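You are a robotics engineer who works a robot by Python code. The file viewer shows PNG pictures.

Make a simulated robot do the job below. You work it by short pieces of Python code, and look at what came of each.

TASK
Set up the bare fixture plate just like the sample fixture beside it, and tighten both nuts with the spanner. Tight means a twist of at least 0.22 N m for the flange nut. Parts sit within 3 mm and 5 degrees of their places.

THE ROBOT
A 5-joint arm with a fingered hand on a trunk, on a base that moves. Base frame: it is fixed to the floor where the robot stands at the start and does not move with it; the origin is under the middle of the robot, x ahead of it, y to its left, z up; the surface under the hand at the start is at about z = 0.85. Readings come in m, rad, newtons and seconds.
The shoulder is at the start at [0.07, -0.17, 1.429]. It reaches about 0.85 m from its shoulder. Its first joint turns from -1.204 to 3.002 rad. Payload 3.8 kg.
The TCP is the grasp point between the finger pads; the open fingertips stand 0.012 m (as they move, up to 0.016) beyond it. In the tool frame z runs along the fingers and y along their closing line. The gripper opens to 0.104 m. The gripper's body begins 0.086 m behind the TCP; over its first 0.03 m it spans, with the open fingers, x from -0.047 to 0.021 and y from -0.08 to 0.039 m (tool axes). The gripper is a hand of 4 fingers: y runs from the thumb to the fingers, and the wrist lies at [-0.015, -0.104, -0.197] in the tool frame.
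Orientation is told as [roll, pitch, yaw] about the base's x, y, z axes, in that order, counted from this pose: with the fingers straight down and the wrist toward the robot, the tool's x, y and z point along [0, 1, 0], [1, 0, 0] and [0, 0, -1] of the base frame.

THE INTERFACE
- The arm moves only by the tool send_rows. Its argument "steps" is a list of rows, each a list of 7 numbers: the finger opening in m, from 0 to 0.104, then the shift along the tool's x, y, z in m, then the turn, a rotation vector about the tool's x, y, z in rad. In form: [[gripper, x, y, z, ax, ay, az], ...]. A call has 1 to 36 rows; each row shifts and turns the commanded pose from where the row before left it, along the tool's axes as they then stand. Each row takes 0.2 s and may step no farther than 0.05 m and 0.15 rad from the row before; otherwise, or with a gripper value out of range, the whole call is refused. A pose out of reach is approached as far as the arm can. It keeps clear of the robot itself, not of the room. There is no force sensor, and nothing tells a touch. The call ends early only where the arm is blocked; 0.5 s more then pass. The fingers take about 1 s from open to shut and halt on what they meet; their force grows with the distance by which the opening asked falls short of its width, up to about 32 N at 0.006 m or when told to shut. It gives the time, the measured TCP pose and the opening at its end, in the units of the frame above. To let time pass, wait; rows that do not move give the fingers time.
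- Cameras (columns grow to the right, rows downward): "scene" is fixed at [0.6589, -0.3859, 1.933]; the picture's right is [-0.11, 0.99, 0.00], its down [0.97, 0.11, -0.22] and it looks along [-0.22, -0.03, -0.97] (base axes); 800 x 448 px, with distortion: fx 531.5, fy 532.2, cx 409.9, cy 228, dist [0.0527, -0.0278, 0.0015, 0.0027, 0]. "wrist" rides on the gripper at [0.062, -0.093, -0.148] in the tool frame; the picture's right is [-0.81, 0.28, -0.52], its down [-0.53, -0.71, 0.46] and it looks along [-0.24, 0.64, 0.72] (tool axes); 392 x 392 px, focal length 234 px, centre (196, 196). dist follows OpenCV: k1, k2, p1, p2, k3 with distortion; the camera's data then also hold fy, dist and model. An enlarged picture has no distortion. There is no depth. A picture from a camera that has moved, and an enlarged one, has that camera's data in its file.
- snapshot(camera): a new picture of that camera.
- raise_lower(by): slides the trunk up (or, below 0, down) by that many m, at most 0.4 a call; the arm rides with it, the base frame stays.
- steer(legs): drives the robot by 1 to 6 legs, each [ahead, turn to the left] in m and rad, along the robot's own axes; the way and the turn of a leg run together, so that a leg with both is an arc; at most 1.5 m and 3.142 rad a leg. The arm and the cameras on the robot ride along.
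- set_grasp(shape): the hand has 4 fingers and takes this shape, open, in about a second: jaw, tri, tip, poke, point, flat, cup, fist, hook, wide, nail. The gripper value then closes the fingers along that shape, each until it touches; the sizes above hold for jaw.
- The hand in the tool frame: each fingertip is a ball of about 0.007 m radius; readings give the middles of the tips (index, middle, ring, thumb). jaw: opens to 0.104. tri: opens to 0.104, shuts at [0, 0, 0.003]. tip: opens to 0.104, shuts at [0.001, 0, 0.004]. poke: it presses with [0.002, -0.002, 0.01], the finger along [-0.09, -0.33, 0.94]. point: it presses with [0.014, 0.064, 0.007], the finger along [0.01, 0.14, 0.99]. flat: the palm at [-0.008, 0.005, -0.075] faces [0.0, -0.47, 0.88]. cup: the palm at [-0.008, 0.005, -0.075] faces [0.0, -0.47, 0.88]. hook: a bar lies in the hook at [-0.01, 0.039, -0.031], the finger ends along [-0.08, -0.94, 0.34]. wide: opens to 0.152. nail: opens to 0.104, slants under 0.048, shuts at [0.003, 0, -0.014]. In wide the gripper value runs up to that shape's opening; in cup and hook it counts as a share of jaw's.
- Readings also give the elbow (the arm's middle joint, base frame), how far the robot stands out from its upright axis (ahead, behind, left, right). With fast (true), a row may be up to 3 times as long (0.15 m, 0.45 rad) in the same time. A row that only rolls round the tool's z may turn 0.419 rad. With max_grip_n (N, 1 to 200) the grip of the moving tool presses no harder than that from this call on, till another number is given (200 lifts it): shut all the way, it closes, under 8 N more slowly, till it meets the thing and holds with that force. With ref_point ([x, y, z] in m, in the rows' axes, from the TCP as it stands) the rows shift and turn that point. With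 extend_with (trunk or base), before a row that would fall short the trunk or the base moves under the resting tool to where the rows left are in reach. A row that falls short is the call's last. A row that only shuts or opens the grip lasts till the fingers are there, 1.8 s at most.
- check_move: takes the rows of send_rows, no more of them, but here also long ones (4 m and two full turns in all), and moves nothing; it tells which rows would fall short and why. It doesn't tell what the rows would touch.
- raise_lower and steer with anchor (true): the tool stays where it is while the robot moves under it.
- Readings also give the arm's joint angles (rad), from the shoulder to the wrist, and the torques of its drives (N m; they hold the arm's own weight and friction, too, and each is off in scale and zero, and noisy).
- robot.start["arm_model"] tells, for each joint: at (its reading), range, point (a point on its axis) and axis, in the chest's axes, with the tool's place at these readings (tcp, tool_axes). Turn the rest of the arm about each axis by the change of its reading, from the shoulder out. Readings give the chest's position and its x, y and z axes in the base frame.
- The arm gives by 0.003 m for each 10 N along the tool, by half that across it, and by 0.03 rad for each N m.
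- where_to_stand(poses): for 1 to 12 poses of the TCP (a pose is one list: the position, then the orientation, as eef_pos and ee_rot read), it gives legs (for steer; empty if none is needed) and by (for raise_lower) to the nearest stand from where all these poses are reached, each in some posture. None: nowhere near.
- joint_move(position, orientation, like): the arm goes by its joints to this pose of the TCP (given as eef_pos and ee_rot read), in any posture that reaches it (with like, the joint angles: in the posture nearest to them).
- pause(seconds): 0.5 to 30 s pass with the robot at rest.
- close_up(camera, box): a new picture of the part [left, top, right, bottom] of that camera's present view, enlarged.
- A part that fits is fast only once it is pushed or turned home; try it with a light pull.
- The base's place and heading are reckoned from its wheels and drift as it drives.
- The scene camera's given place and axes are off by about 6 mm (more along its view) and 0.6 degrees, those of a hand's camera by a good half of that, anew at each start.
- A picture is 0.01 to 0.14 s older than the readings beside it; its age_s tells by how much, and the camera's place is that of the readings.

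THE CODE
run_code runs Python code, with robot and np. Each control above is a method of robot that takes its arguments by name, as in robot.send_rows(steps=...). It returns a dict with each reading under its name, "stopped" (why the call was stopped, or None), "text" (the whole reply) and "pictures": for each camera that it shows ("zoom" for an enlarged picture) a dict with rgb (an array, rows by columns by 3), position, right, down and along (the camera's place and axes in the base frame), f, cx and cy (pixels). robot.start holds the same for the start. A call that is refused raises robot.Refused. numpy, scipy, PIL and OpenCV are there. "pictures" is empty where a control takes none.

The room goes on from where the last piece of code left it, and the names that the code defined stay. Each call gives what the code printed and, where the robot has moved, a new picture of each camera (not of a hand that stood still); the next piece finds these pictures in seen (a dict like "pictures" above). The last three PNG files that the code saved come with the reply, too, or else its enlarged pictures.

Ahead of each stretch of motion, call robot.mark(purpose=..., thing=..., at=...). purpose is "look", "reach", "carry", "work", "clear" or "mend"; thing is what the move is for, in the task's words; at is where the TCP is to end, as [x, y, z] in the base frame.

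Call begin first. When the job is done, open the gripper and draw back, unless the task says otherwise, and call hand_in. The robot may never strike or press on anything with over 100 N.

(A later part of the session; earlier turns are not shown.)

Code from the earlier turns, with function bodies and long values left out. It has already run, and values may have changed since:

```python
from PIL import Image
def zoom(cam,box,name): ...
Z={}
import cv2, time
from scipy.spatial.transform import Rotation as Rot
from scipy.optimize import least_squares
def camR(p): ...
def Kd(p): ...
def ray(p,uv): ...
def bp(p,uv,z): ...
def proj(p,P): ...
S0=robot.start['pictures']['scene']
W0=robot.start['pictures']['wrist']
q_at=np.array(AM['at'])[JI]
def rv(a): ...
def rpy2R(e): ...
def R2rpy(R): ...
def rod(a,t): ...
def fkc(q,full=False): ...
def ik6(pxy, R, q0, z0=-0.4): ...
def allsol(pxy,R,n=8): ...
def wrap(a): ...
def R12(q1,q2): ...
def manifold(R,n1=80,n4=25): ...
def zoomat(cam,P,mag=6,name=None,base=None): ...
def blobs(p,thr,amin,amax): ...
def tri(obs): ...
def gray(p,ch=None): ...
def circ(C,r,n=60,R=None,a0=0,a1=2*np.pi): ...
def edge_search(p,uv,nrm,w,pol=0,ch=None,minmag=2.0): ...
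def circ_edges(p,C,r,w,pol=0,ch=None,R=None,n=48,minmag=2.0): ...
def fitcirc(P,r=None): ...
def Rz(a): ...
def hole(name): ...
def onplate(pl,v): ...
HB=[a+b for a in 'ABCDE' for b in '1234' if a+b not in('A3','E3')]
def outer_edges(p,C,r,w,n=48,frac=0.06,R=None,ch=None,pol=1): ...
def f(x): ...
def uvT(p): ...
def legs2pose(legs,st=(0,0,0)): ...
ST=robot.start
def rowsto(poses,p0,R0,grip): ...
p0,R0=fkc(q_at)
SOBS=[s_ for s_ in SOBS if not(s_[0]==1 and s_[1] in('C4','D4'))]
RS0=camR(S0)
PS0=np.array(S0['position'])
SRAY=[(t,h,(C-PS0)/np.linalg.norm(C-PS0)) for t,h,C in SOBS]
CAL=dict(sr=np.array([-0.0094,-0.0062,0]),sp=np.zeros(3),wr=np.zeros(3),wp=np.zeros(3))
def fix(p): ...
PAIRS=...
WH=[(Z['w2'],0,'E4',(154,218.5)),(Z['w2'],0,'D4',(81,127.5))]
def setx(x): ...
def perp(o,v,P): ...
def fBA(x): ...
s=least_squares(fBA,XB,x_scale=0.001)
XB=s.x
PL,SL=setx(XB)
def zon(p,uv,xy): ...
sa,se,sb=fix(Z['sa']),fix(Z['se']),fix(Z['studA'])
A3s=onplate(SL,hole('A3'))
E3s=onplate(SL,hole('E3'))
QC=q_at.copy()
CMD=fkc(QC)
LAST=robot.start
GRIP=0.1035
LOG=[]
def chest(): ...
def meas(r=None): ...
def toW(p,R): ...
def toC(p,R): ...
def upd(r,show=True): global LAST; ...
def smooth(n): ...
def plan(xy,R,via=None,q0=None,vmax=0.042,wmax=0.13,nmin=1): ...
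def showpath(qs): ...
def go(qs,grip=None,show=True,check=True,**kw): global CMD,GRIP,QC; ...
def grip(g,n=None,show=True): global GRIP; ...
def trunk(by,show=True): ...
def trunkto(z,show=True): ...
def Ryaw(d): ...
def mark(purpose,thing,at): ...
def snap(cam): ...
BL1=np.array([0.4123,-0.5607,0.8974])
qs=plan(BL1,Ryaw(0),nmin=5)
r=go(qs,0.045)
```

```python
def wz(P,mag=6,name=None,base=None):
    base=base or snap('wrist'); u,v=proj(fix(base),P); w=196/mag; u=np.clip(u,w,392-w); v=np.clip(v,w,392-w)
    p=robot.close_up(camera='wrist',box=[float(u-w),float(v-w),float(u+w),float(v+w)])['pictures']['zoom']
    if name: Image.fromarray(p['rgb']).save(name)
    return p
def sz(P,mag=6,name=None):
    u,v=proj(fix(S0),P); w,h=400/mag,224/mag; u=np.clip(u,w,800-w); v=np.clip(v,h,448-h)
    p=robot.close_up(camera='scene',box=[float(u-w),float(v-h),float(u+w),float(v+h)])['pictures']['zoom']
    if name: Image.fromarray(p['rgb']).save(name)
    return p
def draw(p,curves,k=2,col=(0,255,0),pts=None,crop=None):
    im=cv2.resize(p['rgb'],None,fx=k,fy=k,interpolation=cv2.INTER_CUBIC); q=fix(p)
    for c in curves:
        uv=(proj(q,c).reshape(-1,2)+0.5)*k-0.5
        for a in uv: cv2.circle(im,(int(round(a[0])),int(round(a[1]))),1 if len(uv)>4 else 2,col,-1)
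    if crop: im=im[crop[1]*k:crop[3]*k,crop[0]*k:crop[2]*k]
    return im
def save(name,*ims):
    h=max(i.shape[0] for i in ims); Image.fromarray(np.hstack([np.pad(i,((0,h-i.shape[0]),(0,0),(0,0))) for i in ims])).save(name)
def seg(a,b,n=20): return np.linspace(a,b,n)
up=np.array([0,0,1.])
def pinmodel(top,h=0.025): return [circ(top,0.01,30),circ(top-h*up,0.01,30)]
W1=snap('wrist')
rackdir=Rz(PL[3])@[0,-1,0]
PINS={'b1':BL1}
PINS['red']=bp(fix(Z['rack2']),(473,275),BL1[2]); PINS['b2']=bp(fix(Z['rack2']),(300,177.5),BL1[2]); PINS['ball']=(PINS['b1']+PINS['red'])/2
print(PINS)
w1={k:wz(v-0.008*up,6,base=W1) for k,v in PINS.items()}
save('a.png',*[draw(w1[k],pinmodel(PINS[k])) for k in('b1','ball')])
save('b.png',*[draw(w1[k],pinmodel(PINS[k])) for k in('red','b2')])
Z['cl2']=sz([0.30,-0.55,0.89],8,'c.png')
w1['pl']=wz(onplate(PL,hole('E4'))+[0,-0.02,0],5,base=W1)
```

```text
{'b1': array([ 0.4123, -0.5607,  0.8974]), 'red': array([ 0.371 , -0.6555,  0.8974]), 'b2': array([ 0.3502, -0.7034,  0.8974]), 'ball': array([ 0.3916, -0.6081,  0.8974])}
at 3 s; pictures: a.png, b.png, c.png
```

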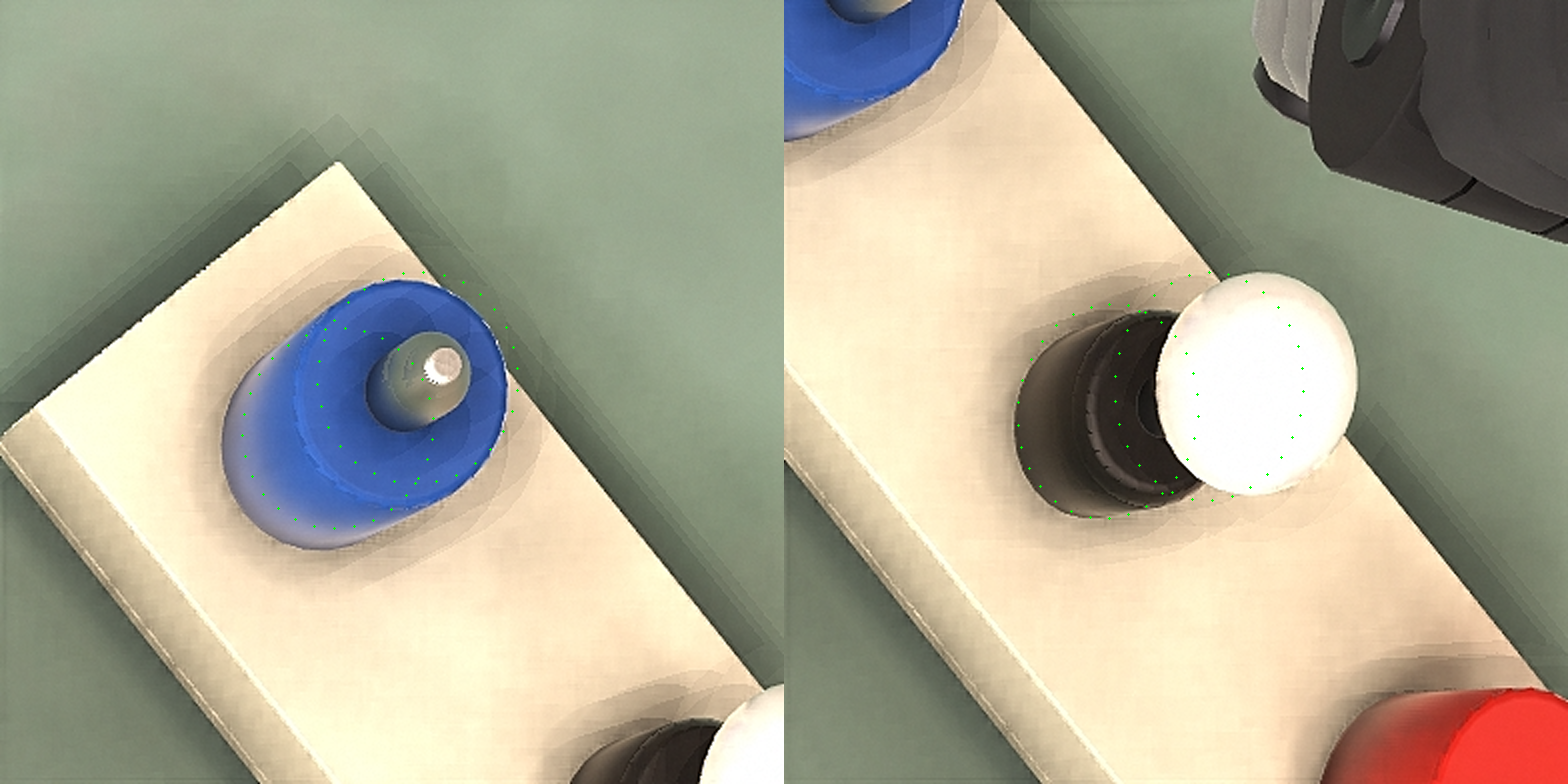

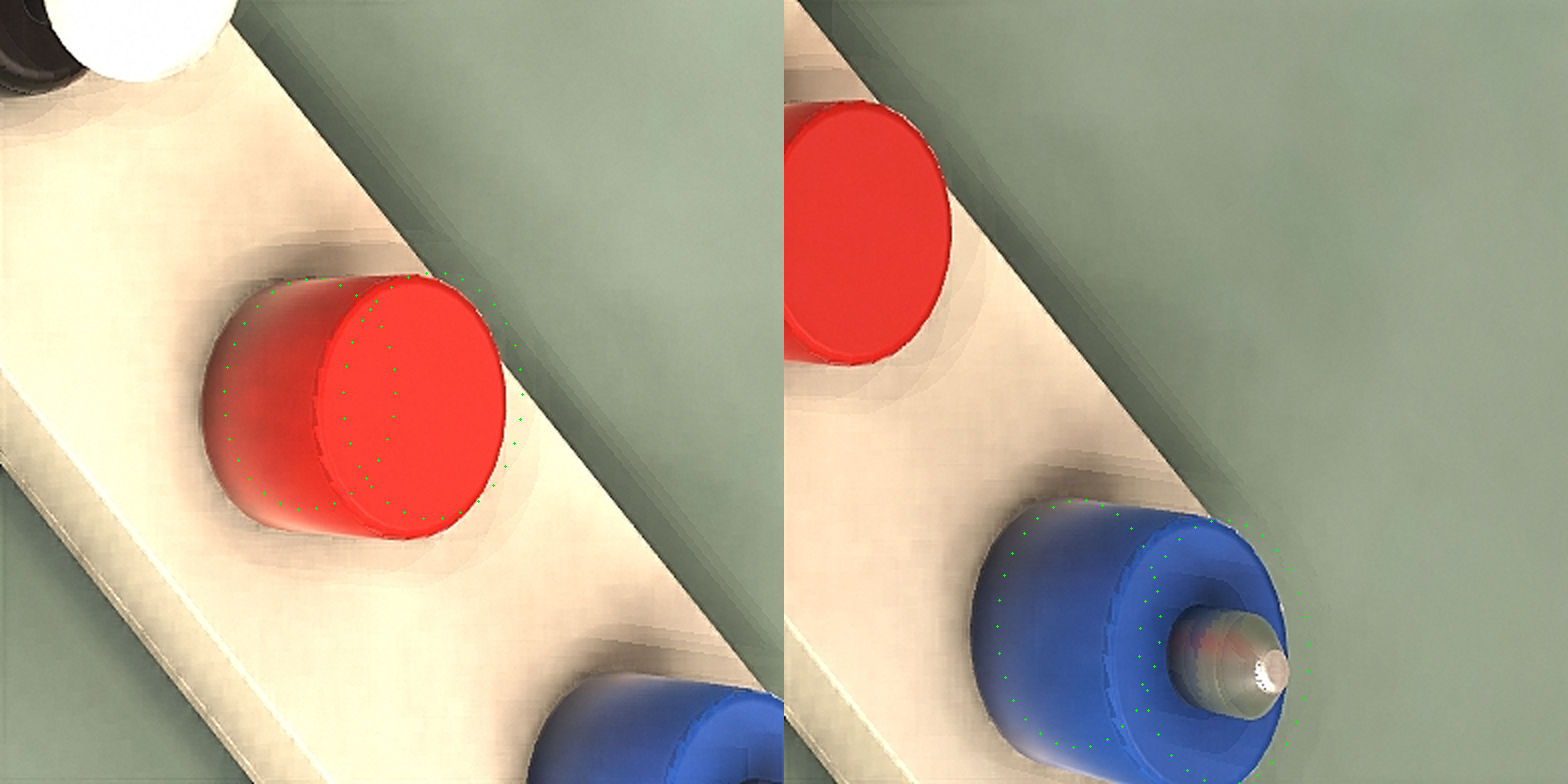

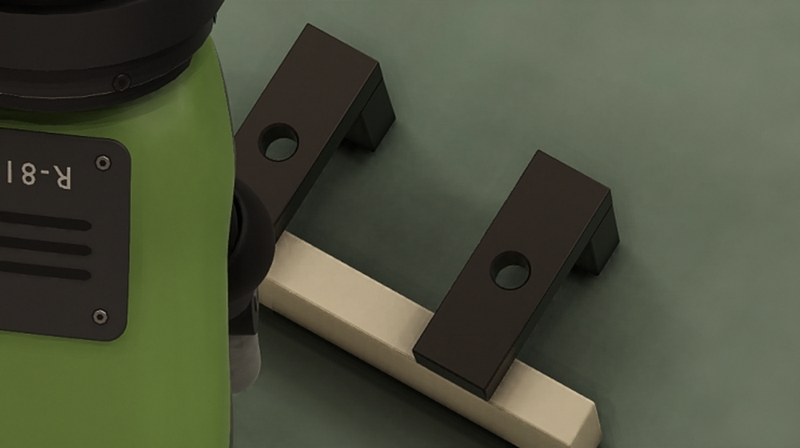

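```python
OBS=[]; STAND=0
def iss(p): return np.linalg.norm(np.array(p['position'])-PS0)<1e-3
def addobs(p,name,uv,sig=None,k=1,stand=None):
    uv=(np.array(uv,float)+0.5)/k-0.5
    OBS.append(dict(name=name,o=np.array(p['position'],float),R=camR(p),d=camR(p)@ray(p,uv)[0],scene=iss(p),sig=sig or (0.00025 if iss(p) else 0.0002),stand=STAND if stand is None else stand,
                    key=None if iss(p) else tuple(np.round(np.r_[p['position'],p['along']],4))))
for t,h,v in SRAY: OBS.append(dict(name=('P:' if t==0 else 'S:')+h,o=PS0,R=RS0,d=RS0@v,scene=True,sig=0.00004,stand=0,key=None))
for n,(a,ua,b,ub) in zip(['b1top','rk1','rk2','c1h','c1a','c1b','c1c','c1d'],PAIRS): addobs(a,n,ua); addobs(b,n,ub,0.0003)
for p,t,h,uv in WH: addobs(p,'P:'+h,uv)
addobs(Z['rack1'],'b1tip',(476.5,271.5)); addobs(Z['rack2'],'b2tip',(289,159)); addobs(Z['rack2'],'redtop',(473,275)); addobs(Z['w1'],'b1tip',(179,82),0.0003)
addobs(w1['b1'],'b1top',(400.5,395),k=2); addobs(w1['b1'],'b1tip',(443,366),k=2); addobs(w1['b1'],'rk2',(339,161),k=2); addobs(w1['b1'],'rk1',(36,408),k=2)
addobs(w1['red'],'redtop',(410.5,407),k=2); addobs(w1['b2'],'b2tip',(487,671),k=2)
LM={}; PN={}; SO={0:np.zeros(3)}
def standT(st,so=None):
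    a=(so or SO)[st]; return Rz(a[2]),np.r_[a[:2],0]   # odometry frame -> true frame
def runBA(show=True):
    global XB,PL,SL
    names=sorted({o['name'] for o in OBS if ':' not in o['name']}); keys=sorted({o['key'] for o in OBS if o['key']}); sts=sorted(k for k in SO if k)
    for n in names:
        if n not in LM:
            A=np.eye(3)*1e-6; b=A@[0.4,-0.5,0.87]
            for o in OBS:
                if o['name']==n: v=o['d']@o['R']; M=np.eye(3)-np.outer(v,v); A=A+M; b=b+M@o['o']
            LM[n]=np.linalg.solve(A,b)
    n0=19; n1=n0+3*len(names); n2=n1+6*len(keys)
    x0=np.concatenate([XB]+[LM[n] for n in names]+[PN.get(k,np.zeros(6)) for k in keys]+[SO[s] for s in sts])
    O=np.array([o['o'] for o in OBS]); RR=np.array([o['R'] for o in OBS]); D=np.array([o['d'] for o in OBS]); sc=np.array([o['scene'] for o in OBS]); sg=np.array([o['sig'] for o in OBS])
    ki=np.array([keys.index(o['key']) if o['key'] else 0 for o in OBS]); si=np.array([0 if (o['scene'] or not o['stand']) else 1+sts.index(o['stand']) for o in OBS])
    kind=np.array([0 if o['name'][:2]=='P:' else 1 if o['name'][:2]=='S:' else 2 for o in OBS]); li=np.array([names.index(o['name']) if k==2 else 0 for o,k in zip(OBS,kind)])
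    H=np.array([(hole(o['name'][2:4])+([0,0,0.051] if o['name'].endswith('top') else 0)) if k<2 else np.zeros(3) for o,k in zip(OBS,kind)])
    def f(x,raw=False):
        L=x[n0:n1].reshape(-1,3); N=x[n1:n2].reshape(-1,6); S=np.vstack([np.zeros(3),x[n2:].reshape(-1,3)])
        P=np.where((kind==0)[:,None],x[12:15]+H@Rz(x[15]).T,np.where((kind==1)[:,None],np.r_[x[16:18],x[14]]+H@Rz(x[18]).T,L[li]))
        vs=np.einsum('ni,nij->nj',D,RR)@rv(x[0:3]).T; vw=np.einsum('ni,nij->nj',D@rv(x[6:9]).T,RR); vw=vw+np.cross(N[ki,3:],vw)
        ow=O+np.einsum('i,nij->nj',x[9:12],RR)+N[ki,:3]
        c,s_=np.cos(S[si,2]),np.sin(S[si,2]); rot=lambda v:np.c_[c*v[:,0]-s_*v[:,1],s_*v[:,0]+c*v[:,1],v[:,2]]
        ow=rot(ow)+np.c_[S[si,:2],0*c]; vw=rot(vw)
        e=np.cross(np.where(sc[:,None],vs,vw),P-np.where(sc[:,None],O+x[3:6],ow))
        if raw: return e
        return np.concatenate([(e/sg[:,None]).ravel(),x[0:3]/0.008,x[3:6]/np.array([.004,.004,.008]),x[6:9]/0.004,x[9:12]/0.0025,(N/np.array([.0003]*3+[.0007]*3)).ravel(),(S[1:]/0.05).ravel()])
    s=least_squares(f,x0,x_scale=0.001,loss='soft_l1',f_scale=2.0); x=s.x; XB=x[:19]; PL,SL=setx(XB)
    for i,n in enumerate(names): LM[n]=x[n0+3*i:n0+3*i+3]
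    for i,k in enumerate(keys): PN[k]=x[n1+6*i:n1+6*i+6]
    for i,k in enumerate(sts): SO[k]=x[n2+3*i:n2+3*i+3]
    if show:
        sd=np.sqrt(np.diag(np.linalg.inv(s.jac.T@s.jac)))
        print(CAL,'\nPL',PL,'sd',sd[12:16],'wp sd',sd[9:12],'SO',SO); e=np.linalg.norm(f(x,True),axis=1)
        print('worst',[(OBS[i]['name'],OBS[i]['scene'],round(e[i]*1e3,2)) for i in np.argsort(-e)[:5]],'pose noise mm',[round(np.linalg.norm(PN[k][:3])*1e3,2) for k in keys])
def holeobs(p,names,tag='P:',show=False):
    pl=PL if tag=='P:' else SL; q=fix(p); got=[]
    for h in names:
        C=onplate(pl,hole(h)); uv=proj(q,C); sc=q['f']/np.linalg.norm(C-q['position'])
        if uv.min()<sc*0.007 or uv.max()>392-sc*0.007: continue
        try:
            for w in (0.0025,0.0009,0.0006):
                e=outer_edges(q,C,0.00615,max(2,w*sc),frac=0.03); x,res=fitcirc(bp(q,e,pl[2]),0.00615); C=np.r_[x[:2],pl[2]]
        except Exception: continue
        got.append((h,((C-onplate(pl,hole(h)))[:2]*1e3).round(2).tolist(),round(res*1e3,3),len(e)))
        if res<0.00012 and len(e)>30: addobs(p,tag+h,proj(q,C))
    print(got)
holeobs(w1['pl'],['E4','D4'])
runBA(); print({k:v for k,v in LM.items()})
save('a.png',draw(w1['pl'],[circ(onplate(PL,hole('E4')),0.00615,20)]))
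```

```text
[('E4', [-1.81, -0.58], np.float64(0.053), 34)]
{'sr': array([-0.0083, -0.005 , -0.0007]), 'sp': array([-0.0026,  0.005 , -0.0075]), 'wr': array([-0.006 ,  0.0022, -0.0028]), 'wp': array([ 0.0021, -0.0001,  0.0005])} 
PL [ 0.4426 -0.29    0.8694 -0.4128] sd [0.0024 0.0025 0.0026 0.0037] wp sd [0.0025 0.0023 0.0023] SO {0: array([0., 0., 0.])}
worst [('rk2', np.True_, np.float64(0.78)), ('b1top', np.False_, np.float64(0.63)), ('b2tip', np.True_, np.float64(0.46)), ('b1tip', np.False_, np.float64(0.41)), ('rk2', np.False_, np.float64(0.38))] pose noise mm [np.float64(0.74), np.float64(0.78)]
{'b1tip': array([ 0.4111, -0.5613,  0.9076]), 'b1top': array([ 0.4111, -0.5614,  0.8955]), 'b2tip': array([ 0.349 , -0.7034,  0.9082]), 'c1a': array([ 0.3337, -0.5426,  0.8897]), 'c1b': array([ 0.3418, -0.5227,  0.8897]), 'c1c': array([ 0.2764, -0.5176,  0.8904]), 'c1d': array([ 0.2846, -0.4978,  0.8902]), 'c1h': array([ 0.3094, -0.5203,  0.8907]), 'redtop': array([ 0.3698, -0.6566,  0.8948]), 'rk1': array([ 0.4017, -0.5339,  0.8702]), 'rk2': array([ 0.4377, -0.5493,  0.8706])}
at 3 s; pictures: a.png
```

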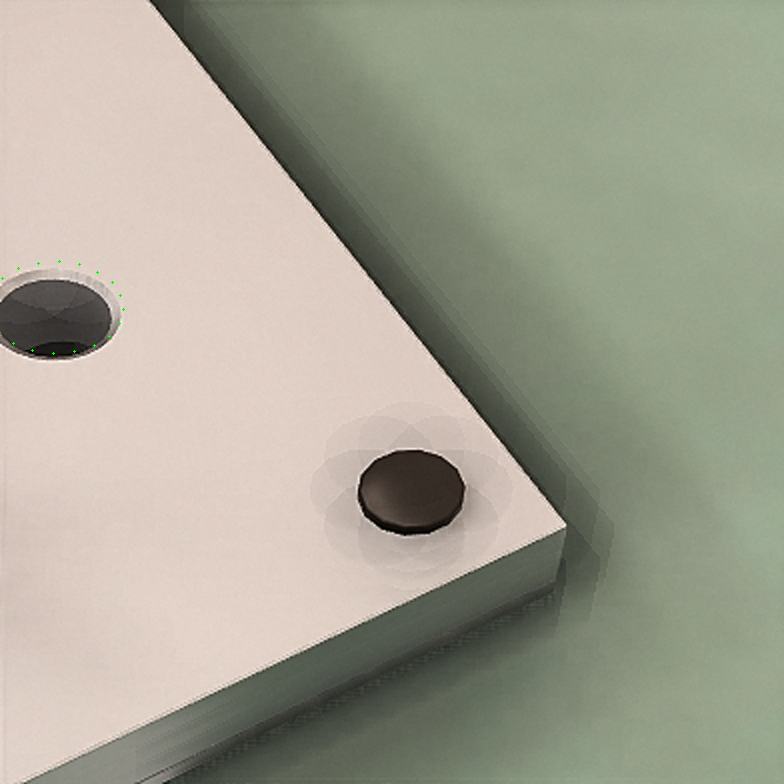

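```python
print(PN)
r=trunkto(0.889); print(r['text'])
W2=snap('wrist')
w2=wz(LM['b1top']-0.008*up,3.5,base=W2)
def tipsW(r=None):
    r=r or LAST; p,R=meas(r); return np.array(r['fingertips'])@R.T+p
save('a.png',draw(w2,[circ(LM['b1top'],0.011,30),circ(LM['b1top']-0.025*up,0.011,30),tipsW()]))
s2=sz(LM['b1top'],8); save('b.png',draw(s2,[circ(LM['b1top'],0.011,30),tipsW()],k=1))
```

```text
{(np.float64(0.259), np.float64(-0.4989), np.float64(1.1278), np.float64(0.6458), np.float64(-0.2441), np.float64(-0.7235)): array([-0.0004, -0.    , -0.0006,  0.0001,  0.001 , -0.0002]), (np.float64(0.3201), np.float64(-0.4987), np.float64(1.1737), np.float64(0.6449), np.float64(-0.2428), np.float64(-0.7247)): array([ 0.0004, -0.    ,  0.0007, -0.0002, -0.0008,  0.0002])}
t 5.2 stop None pos [ 0.4127 -0.5601  0.8908] rpy [-0.11 -0.06 -0.06] open 0.0439 err mm [0.5 0.9 0.9] deg [-0.09 -0.05 -0.06] chest z 1.29
time: 5.2
eef_pos: [0.4127, -0.5601, 0.8908]
ee_rot: [-0.002, -0.001, -0.001]
opening: 0.0439
shape: tri
fingertips: [[0.0084, 0.0288, 0.0037], [-0.0086, 0.0287, 0.0046], [-0.0248, -0.0068, -0.0556], [0.0001, -0.0305, 0.0033]]
joint angles: [-0.925, 1.737, 0.0, 1.421, 0.0, 0.148, 1.737]
joint torques: [5.86, 9.06, 0.05, -1.37, -0.04, -0.19, 0.04]
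elbow: [0.1322, -0.5062, 1.3025]
trunk travel left (down, up): [-0.742, 0.198]
robot x, y, heading: [-0.0017, 0.0032, 0.001]
stands out: [0.477, 0.272, 0.309, 0.619]
chest position: [-0.0001, -0.0007, 1.29]
chest axes: [[1.0, 0.0, 0.0002], [0.0, 1.0, -0.0001], [-0.0002, 0.0001, 1.0]]
at 5 s; pictures: scene, wrist, a.png, b.png
```

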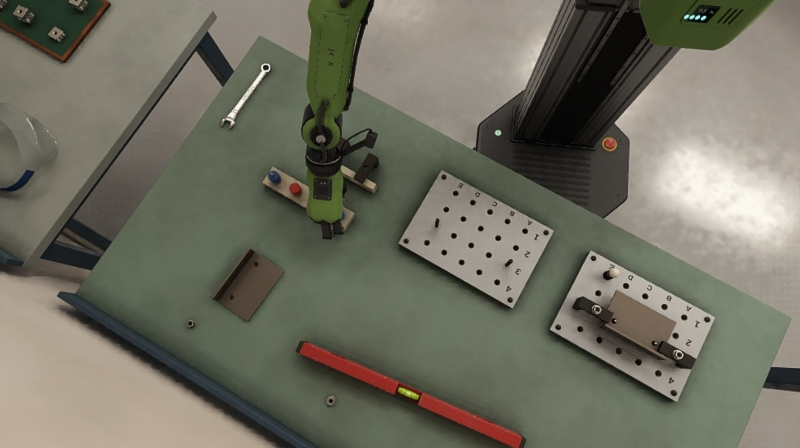

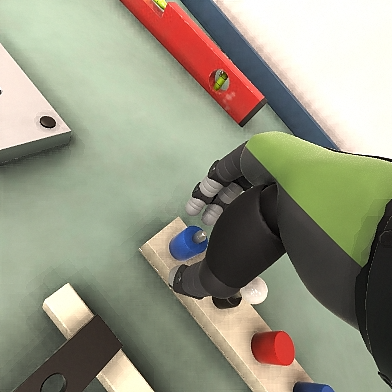

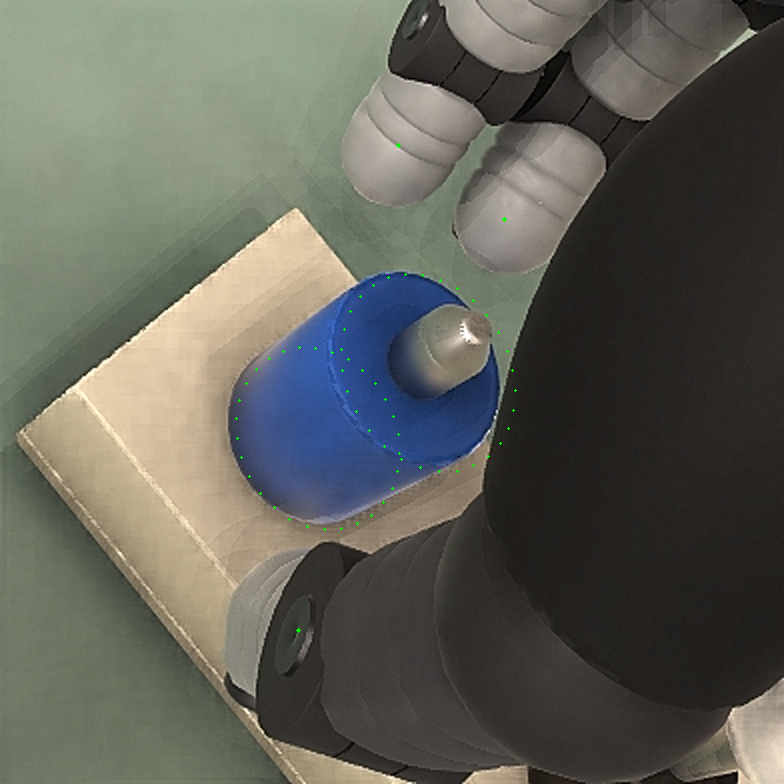

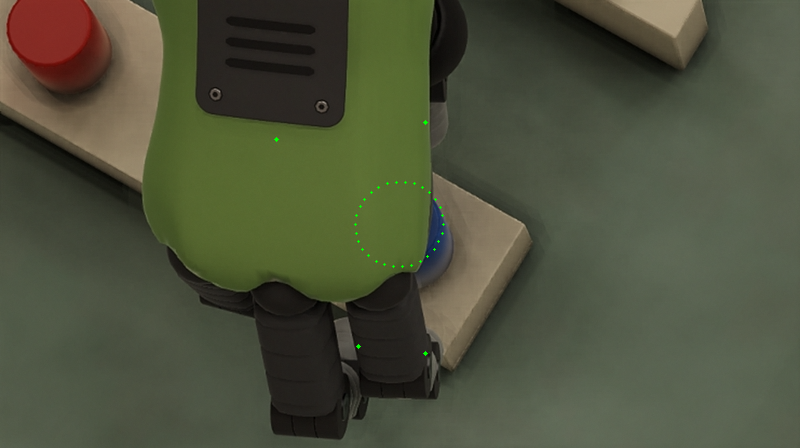

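```python
def camintool(p,pose): 
    P,R=pose; return R.T@(p['position']-P), R.T@camR(p).T
c0=(fkc(q_at)[0]+[0.0001,-0.0006,1.4285],fkc(q_at)[1]); c2=toW(*CMD); c1=(CMD[0]+[0,-0.0006,1.4286],CMD[1])
ref=camintool(W0,c0)[1]
for n,p,c,m in(('W0',W0,c0,meas(robot.start)),('W1',W1,c1,meas(LOG[1])),('W2',W2,c2,meas())):
    for t,pose in(('cmd',c),('meas',m)):
        a,b=camintool(p,pose); print(n,t,a,Rot.from_matrix(b@ref.T).as_rotvec())
print([ (snap('wrist')['position']) for i in range(3)], seen['wrist']['position'])
print(ref.T)
addobs(w2,'b1tip',(476,329),k=2); addobs(w2,'rk2',(296,207),k=2); addobs(w2,'rk1',(77,387),k=2); addobs(w2,'b1top',(413.5,368),k=2)
w2b=wz(onplate(PL,hole('E4'))+[0,-0.02,0],4,base=W2); w2c=wz(LM['c1h']+[0.015,0,0],3,base=W2); w2d=wz(LM['redtop'],5,base=W2)
save('a.png',draw(w2c,[LM[k] for k in('c1h','c1a','c1b')]),draw(w2d,[LM['redtop']]))
```

```text
W0 cmd [ 0.0626 -0.0915 -0.1476] [0. 0. 0.]
W0 meas [ 0.0631 -0.0911 -0.1477] [ 0.0009  0.0008 -0.0011]
W1 cmd [ 0.0621 -0.0921 -0.1453] [ 0.0012  0.0017 -0.0004]
W1 meas [ 0.062  -0.0914 -0.1453] [ 0.0022  0.0024 -0.0014]
W2 cmd [ 0.0638 -0.092  -0.1472] [ 0.0025 -0.0003 -0.0011]
W2 meas [ 0.0626 -0.0924 -0.1465] [ 0.0033  0.0013 -0.0021]
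[array([ 0.3202, -0.4971,  1.0371]), array([ 0.3202, -0.4971,  1.0371]), array([ 0.3202, -0.4971,  1.0371])] [ 0.3202 -0.4971  1.0371]
[[-0.8109  0.2734 -0.5174]
 [-0.5319 -0.713   0.4569]
 [-0.244   0.6457  0.7236]]
at 5 s; pictures: a.png
```

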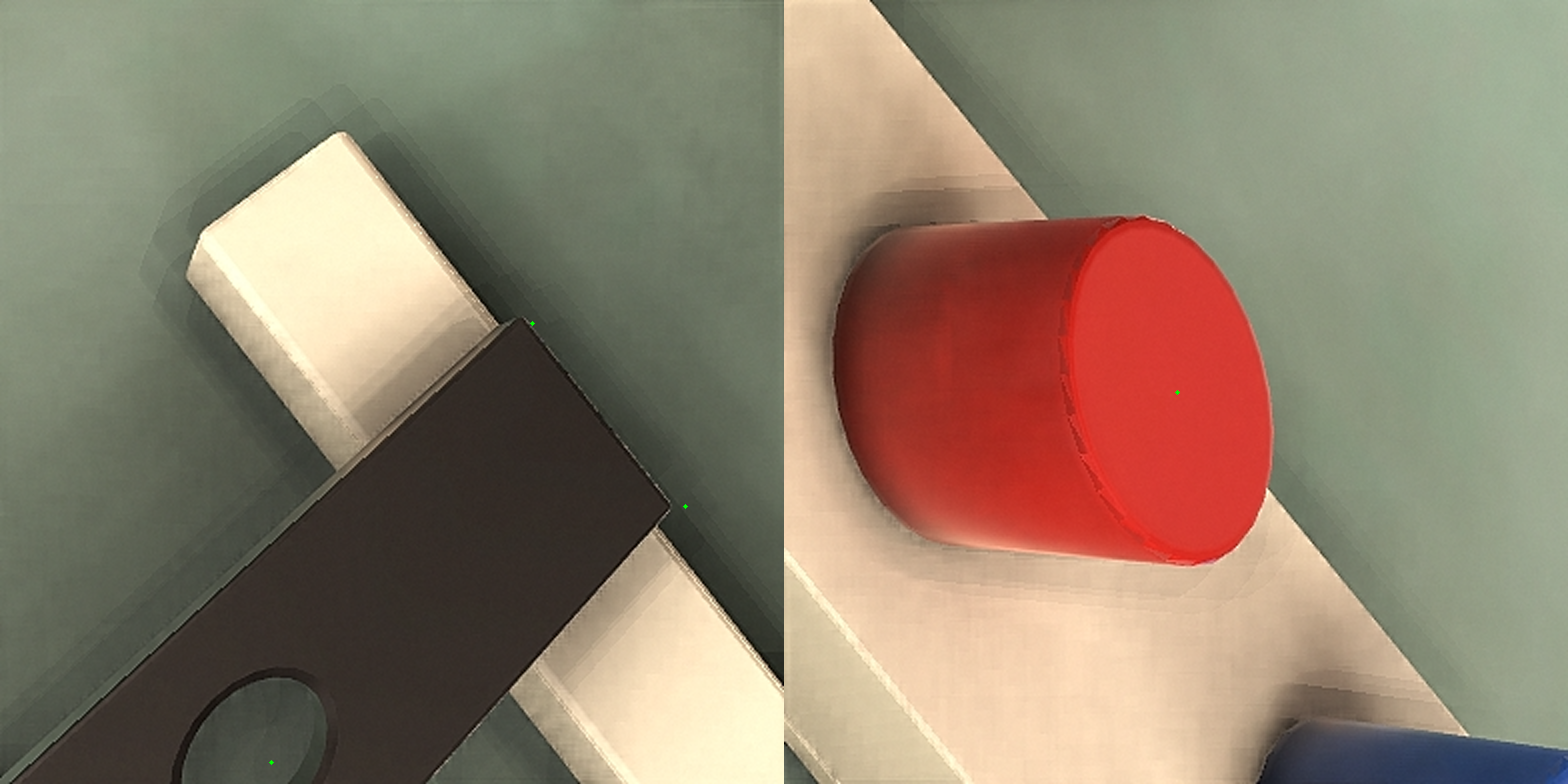

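```python
MP=np.array([0.0625,-0.092,-0.147]); MR=ref.copy()
USEMEAS=False
def estpose():
    pc,Rc=toW(*CMD); pm,Rm=meas()
    if USEMEAS: return pm,Rm
    return pc,Rc
def retag(p,pose=None):
    P,R=pose or estpose(); p['position']=P+R@MP; p['right'],p['down'],p['along']=(R@MR).T; p['pose']=(P,R); return p
keymap={}
for p,c in((W0,c0),(W1,c1),(W2,c2)): keymap[tuple(np.round(np.r_[p['position'],p['along']],4))]=c
for o in OBS:
    if o['key']:
        P,R=keymap[o['key']]; o['o']=P+R@MP; o['R']=(R@MR).T; o['key']=tuple(np.round(np.r_[o['o'],o['R'][2]],4))
for p in [W0,Z['w1'],Z['w2'],Z['w3'],Z['w']]: retag(p,c0)
for p in [W1]+list(w1.values()): retag(p,c1)
for p in (W2,w2,w2b,w2c,w2d): retag(p,c2)
PN.clear()
def snap(cam):
    p=robot.snapshot(camera=cam)['pictures'][cam]; return retag(p) if cam=='wrist' else p
def wz(P,mag=6,name=None,base=None):
    base=base or snap('wrist'); u,v=proj(fix(base),P); w=196/mag; u=np.clip(u,w,392-w); v=np.clip(v,w,392-w)
    p=retag(robot.close_up(camera='wrist',box=[float(u-w),float(v-w),float(u+w),float(v+w)])['pictures']['zoom'])
    if name: Image.fromarray(p['rgb']).save(name)
    return p
TOBS=[]
def addtip(p,tip,uv,k=1):
    uv=(np.array(uv,float)+0.5)/k-0.5; TOBS.append((MR.T@(np.array(tip)-MP),camR(p)@ray(p,uv)[0]))
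addtip(w2,[0.0088,0.029,0.0038],(399,149),2); addtip(w2,[-0.0086,0.0287,0.0046],(511,215),2)
import inspect
def runBA(show=True,ps=0.0003,rs=0.0007):
    global XB,PL,SL
    names=sorted({o['name'] for o in OBS if ':' not in o['name']}); keys=sorted({o['key'] for o in OBS if o['key']}); sts=sorted(k for k in SO if k)
    for n in names:
        if n not in LM:
            A=np.eye(3)*1e-6; b=A@[0.4,-0.5,0.87]
            for o in OBS:
                if o['name']==n: v=o['d']@o['R']; M=np.eye(3)-np.outer(v,v); A=A+M; b=b+M@o['o']
            LM[n]=np.linalg.solve(A,b)
    n0=19; n1=n0+3*len(names); n2=n1+6*len(keys)
    x0=np.concatenate([XB]+[LM[n] for n in names]+[PN.get(k,np.zeros(6)) for k in keys]+[SO[s] for s in sts])
    O=np.array([o['o'] for o in OBS]); RR=np.array([o['R'] for o in OBS]); D=np.array([o['d'] for o in OBS]); sc=np.array([o['scene'] for o in OBS]); sg=np.array([o['sig'] for o in OBS])
    ki=np.array([keys.index(o['key']) if o['key'] else 0 for o in OBS]); si=np.array([0 if (o['scene'] or not o['stand']) else 1+sts.index(o['stand']) for o in OBS])
    kind=np.array([0 if o['name'][:2]=='P:' else 1 if o['name'][:2]=='S:' else 2 for o in OBS]); li=np.array([names.index(o['name']) if k==2 else 0 for o,k in zip(OBS,kind)])
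    H=np.array([(hole(o['name'][2:4])+([0,0,0.051] if o['name'].endswith('top') else 0)) if k<2 else np.zeros(3) for o,k in zip(OBS,kind)])
    TP=np.array([t[0] for t in TOBS]); TD=np.array([t[1] for t in TOBS])
    def f(x,raw=False):
        L=x[n0:n1].reshape(-1,3); N=x[n1:n2].reshape(-1,6); S=np.vstack([np.zeros(3),x[n2:].reshape(-1,3)])
        P=np.where((kind==0)[:,None],x[12:15]+H@Rz(x[15]).T,np.where((kind==1)[:,None],np.r_[x[16:18],x[14]]+H@Rz(x[18]).T,L[li]))
        vs=np.einsum('ni,nij->nj',D,RR)@rv(x[0:3]).T; vw=np.einsum('ni,nij->nj',D@rv(x[6:9]).T,RR); vw=vw+np.cross(N[ki,3:],vw)
        ow=O+np.einsum('i,nij->nj',x[9:12],RR)+N[ki,:3]
        c,s_=np.cos(S[si,2]),np.sin(S[si,2]); rot=lambda v:np.c_[c*v[:,0]-s_*v[:,1],s_*v[:,0]+c*v[:,1],v[:,2]]
        ow=rot(ow)+np.c_[S[si,:2],0*c]; vw=rot(vw)
        e=np.cross(np.where(sc[:,None],vs,vw),P-np.where(sc[:,None],O+x[3:6],ow))
        if raw: return e
        return np.concatenate([(e/sg[:,None]).ravel(),np.cross(TD@rv(x[6:9]).T,TP-x[9:12]).ravel()/0.0006,x[0:3]/0.008,x[3:6]/np.array([.004,.004,.008]),x[6:9]/0.004,x[9:12]/0.0025,(N/np.array([ps]*3+[rs]*3)).ravel(),(S[1:]/0.05).ravel()])
    s=least_squares(f,x0,x_scale=0.001,loss='soft_l1',f_scale=2.0); x=s.x; XB=x[:19]; PL,SL=setx(XB)
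    for i,n in enumerate(names): LM[n]=x[n0+3*i:n0+3*i+3]
    for i,k in enumerate(keys): PN[k]=x[n1+6*i:n1+6*i+6]
    for i,k in enumerate(sts): SO[k]=x[n2+3*i:n2+3*i+3]
    if show:
        sd=np.sqrt(np.diag(np.linalg.inv(s.jac.T@s.jac)))
        print(CAL,'\nPL',PL,'sd',sd[12:16],'wp sd',sd[9:12],'SO',SO); e=np.linalg.norm(f(x,True),axis=1)
        print('worst',[(OBS[i]['name'],bool(OBS[i]['scene']),round(float(e[i])*1e3,2)) for i in np.argsort(-e)[:5]],'pose noise mm',[round(float(np.linalg.norm(PN[k][:3]))*1e3,2) for k in keys])
addobs(w2c,'c1b',(523,318),k=2); addobs(w2c,'c1a',(670,507),k=2); addobs(w2d,'redtop',(1168-784,391),k=2)
runBA(); print(LM['b1top'],LM['b1tip'],LM['rk1'])
r=grip(0.0,15)
W3=snap('wrist'); w3=wz(LM['b1top']-0.008*up,3.5,base=W3)
save('a.png',draw(w3,[circ(LM['b1top'],0.011,30),circ(LM['b1top']-0.025*up,0.011,30),tipsW(),LM['b1tip']]))
```

```text
{'sr': array([-0.0083, -0.005 , -0.0008]), 'sp': array([-0.0031,  0.0064, -0.0078]), 'wr': array([-0.0048,  0.0008,  0.0002]), 'wp': array([0.0006, 0.0006, 0.0005])} 
PL [ 0.442  -0.2886  0.869  -0.413 ] sd [0.0017 0.0009 0.0018 0.0033] wp sd [0.0007 0.0008 0.0023] SO {0: array([0., 0., 0.])}
worst [('b1top', False, 0.91), ('rk2', True, 0.72), ('c1b', False, 0.48), ('b1tip', False, 0.44), ('rk2', False, 0.36)] pose noise mm [0.15, 0.27, 0.1]
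[ 0.4104 -0.5602  0.8938] [ 0.4104 -0.56    0.9062] [ 0.401  -0.5325  0.8695]
t 6.7 stop None pos [ 0.4117 -0.5603  0.89  ] rpy [-0.06 -0.06 -0.06] open 0.0151 err mm [-0.2 -0.7 -0. ] deg [-0.06 -0.06 -0.06] chest z 1.2905
   tips [[0.0087, 0.0125, 0.0037], [-0.0091, 0.0124, 0.0042], [-0.0248, -0.0068, -0.0556], [0.0002, -0.0199, 0.0028]]
at 7 s; pictures: scene, wrist, a.png
```

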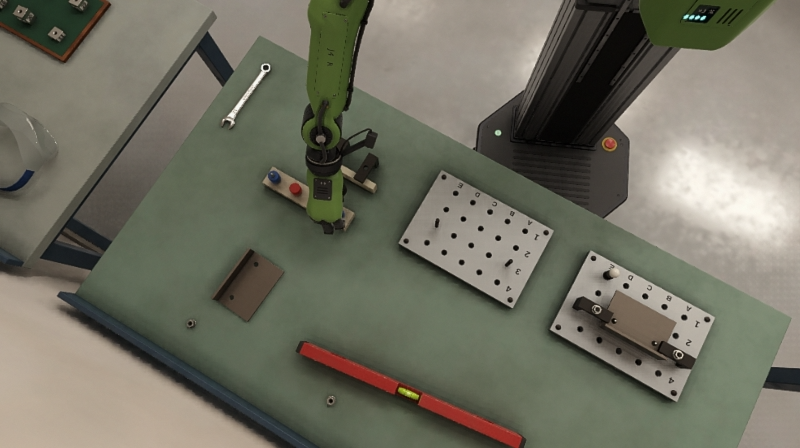

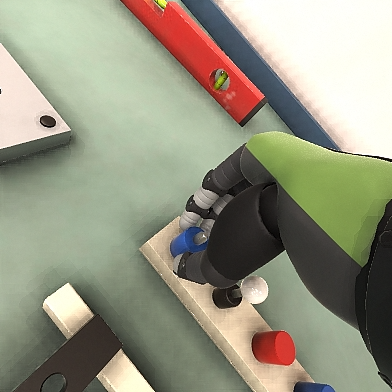

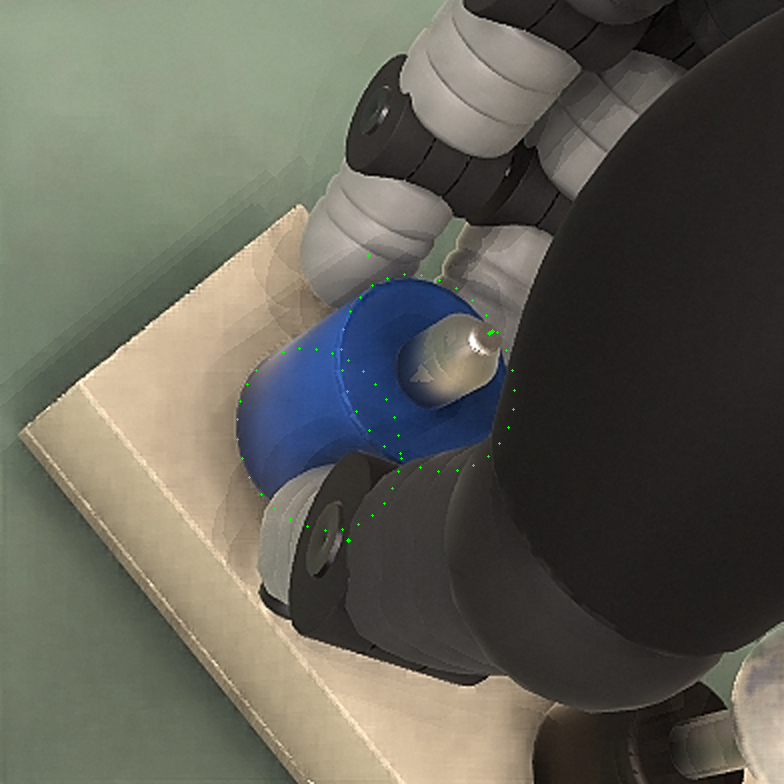

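```python
D3=onplate(PL,hole('D3')); print(D3)
mark('carry','blue locating pin',D3+[0,0,0.021])
r=trunk(0.055); print(r['fingertips'])
Wl=snap('wrist'); wl=wz(toW(*CMD)[0]-0.012*up,3,base=Wl)
tgt=D3[:2]+Rz(np.radians(20))[:2,:2]@[0.002,0]
qs=plan(tgt,Ryaw(20),via=[0.46,-0.43]); showpath(qs)
if r['opening']>0.01:
    r=go(qs); print(r['fingertips'])
    W4=snap('wrist'); w4=wz(toW(*CMD)[0]-0.012*up,3,base=W4)
    save('a.png',draw(wl,[]),draw(w4,[]))
```

```text
[ 0.426  -0.3252  0.869 ]
t 7.9 stop None pos [ 0.4125 -0.5616  0.9454] rpy [ 0.06 -0.06 -0.06] open 0.0148 err mm [ 0.2 -1.7  0.8] deg [ 0.04 -0.06 -0.06] chest z 1.3452
[[0.0079, 0.0132, 0.0039], [-0.0085, 0.0115, 0.003], [-0.0253, -0.0049, -0.0636], [-0.0007, -0.0166, 0.003]]
   [ 0.422 -0.543  0.949] [0.  0.  1.2] [-0.92  1.77  1.46  0.12  1.75]
   [ 0.438 -0.512  0.957] [0.  0.  3.5] [-0.92  1.82  1.55  0.06  1.78]
   [ 0.453 -0.472  0.968] [0.  0.  6.6] [-0.91  1.89  1.65 -0.    1.8 ]
   [ 0.46  -0.43   0.979] [ 0.  0. 10.] [-0.89  1.95  1.75 -0.07  1.82]
   [ 0.458 -0.391  0.987] [ 0.   0.  13.4] [-0.87  2.    1.86 -0.14  1.81]
   [ 0.448 -0.359  0.991] [ 0.   0.  16.5] [-0.86  2.02  1.96 -0.2   1.79]
   [ 0.436 -0.336  0.992] [ 0.   0.  18.8] [-0.86  2.02  2.04 -0.25  1.76]
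   [ 0.428 -0.325  0.992] [ 0.  0. 20.] [-0.85  2.01  2.08 -0.28  1.74]
t 10.5 stop None pos [ 0.4278 -0.3253  0.9906] rpy [ 0.06 -0.17 19.94] open 0.0147 err mm [ 0.   0.5 -0.9] deg [ 0.13 -0.14 -0.06] chest z 1.3448
[[0.0091, 0.0119, 0.0045], [-0.0092, 0.0126, 0.0043], [-0.025, -0.0039, -0.0658], [-0.0008, -0.0171, 0.003]]
at 11 s; pictures: scene, wrist, a.png
```

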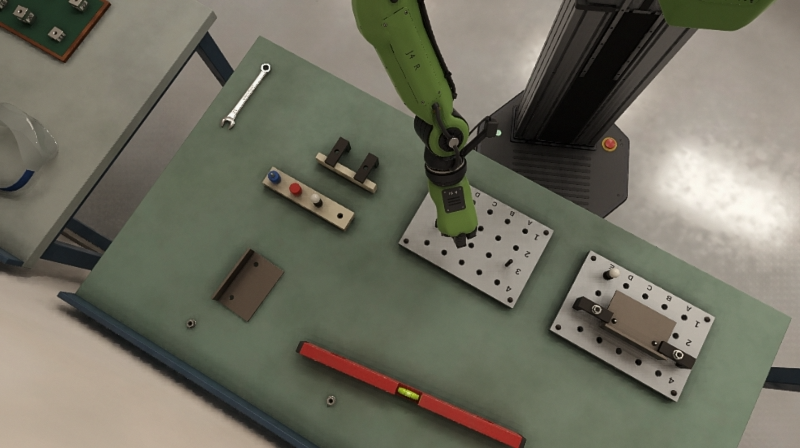

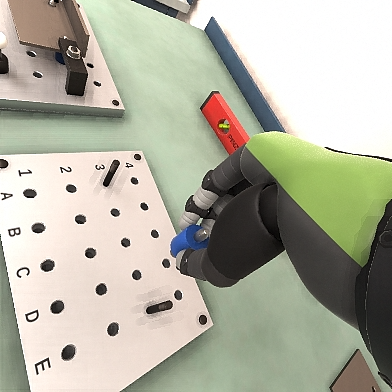

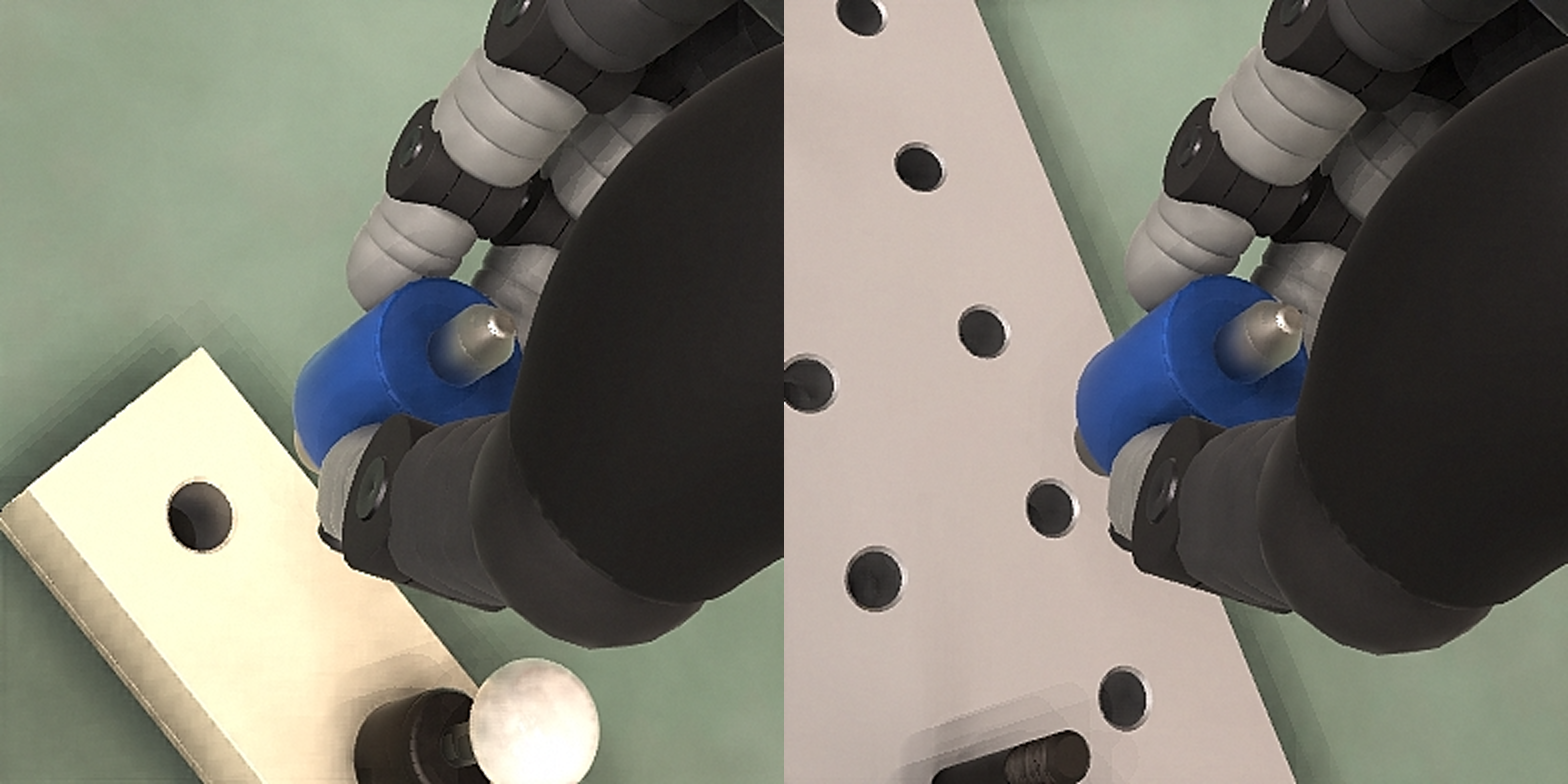

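```python
def platescan(base,names=None,mag=5):
    q=fix(base)
    for h in names or HB:
        C=onplate(PL,hole(h)); uv=proj(q,C)
        if uv.min()<8 or uv.max()>384: continue
        holeobs(wz(C,mag,base=base),[h])
platescan(W4,[h for h in HB])
runBA()
ws=retag(zoom('wrist',[0,0,100,100],'b.png')); ws2=retag(zoom('wrist',[15,15,80,80],'c.png'))
save('a.png',draw(ws,[]),draw(ws2,[circ(onplate(SL,hole(h)),0.011,16) for h in('B2','C2','D2','C3','D3')]))
```

```text
[('A1', [-2.32, 0.13], np.float64(0.022), 48)]
[('A2', [-2.37, 0.17], np.float64(0.022), 39)]
[('A4', [-2.56, 0.29], np.float64(0.056), 38)]
[('B1', [-2.22, 0.2], np.float64(0.02), 48)]
[('B2', [-2.26, 0.24], np.float64(0.023), 40)]
[('B3', [-2.32, 0.3], np.float64(0.023), 37)]
[('B4', [-2.4, 0.36], np.float64(0.043), 39)]
[('C1', [-2.14, 0.23], np.float64(0.028), 48)]
[('C2', [-2.16, 0.28], np.float64(0.023), 42)]
[('C3', [-2.2, 0.34], np.float64(0.024), 38)]
[('C4', [-2.24, 0.41], np.float64(0.039), 37)]
[('D1', [-2.07, 0.22], np.float64(0.015), 48)]
[('D2', [-2.07, 0.29], np.float64(0.02), 43)]
[('D3', [-2.1, 0.34], np.float64(0.029), 37)]
[('D4', [-2.13, 0.41], np.float64(0.027), 37)]
[('E1', [-2.03, 0.17], np.float64(0.021), 47)]
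[('E2', [-2.01, 0.23], np.float64(0.022), 39)]
[('E4', [-2.01, 0.36], np.float64(0.023), 38)]
{'sr': array([-0.0083, -0.0051,  0.0057]), 'sp': array([-0.0043,  0.0079, -0.008 ]), 'wr': array([-0.0008, -0.001 , -0.0036]), 'wp': array([0.001 , 0.0016, 0.0005])} 
PL [ 0.4403 -0.2885  0.8689 -0.4064] sd [0.001  0.0006 0.0013 0.0018] wp sd [0.0005 0.0006 0.0015] SO {0: array([0., 0., 0.])}
worst [('b1top', False, 0.92), ('rk2', True, 0.77), ('c1b', False, 0.51), ('b1tip', False, 0.44), ('rk2', False, 0.36)] pose noise mm [0.32, 0.26, 0.27, 0.19]
at 11 s; pictures: b.png, c.png, a.png
```

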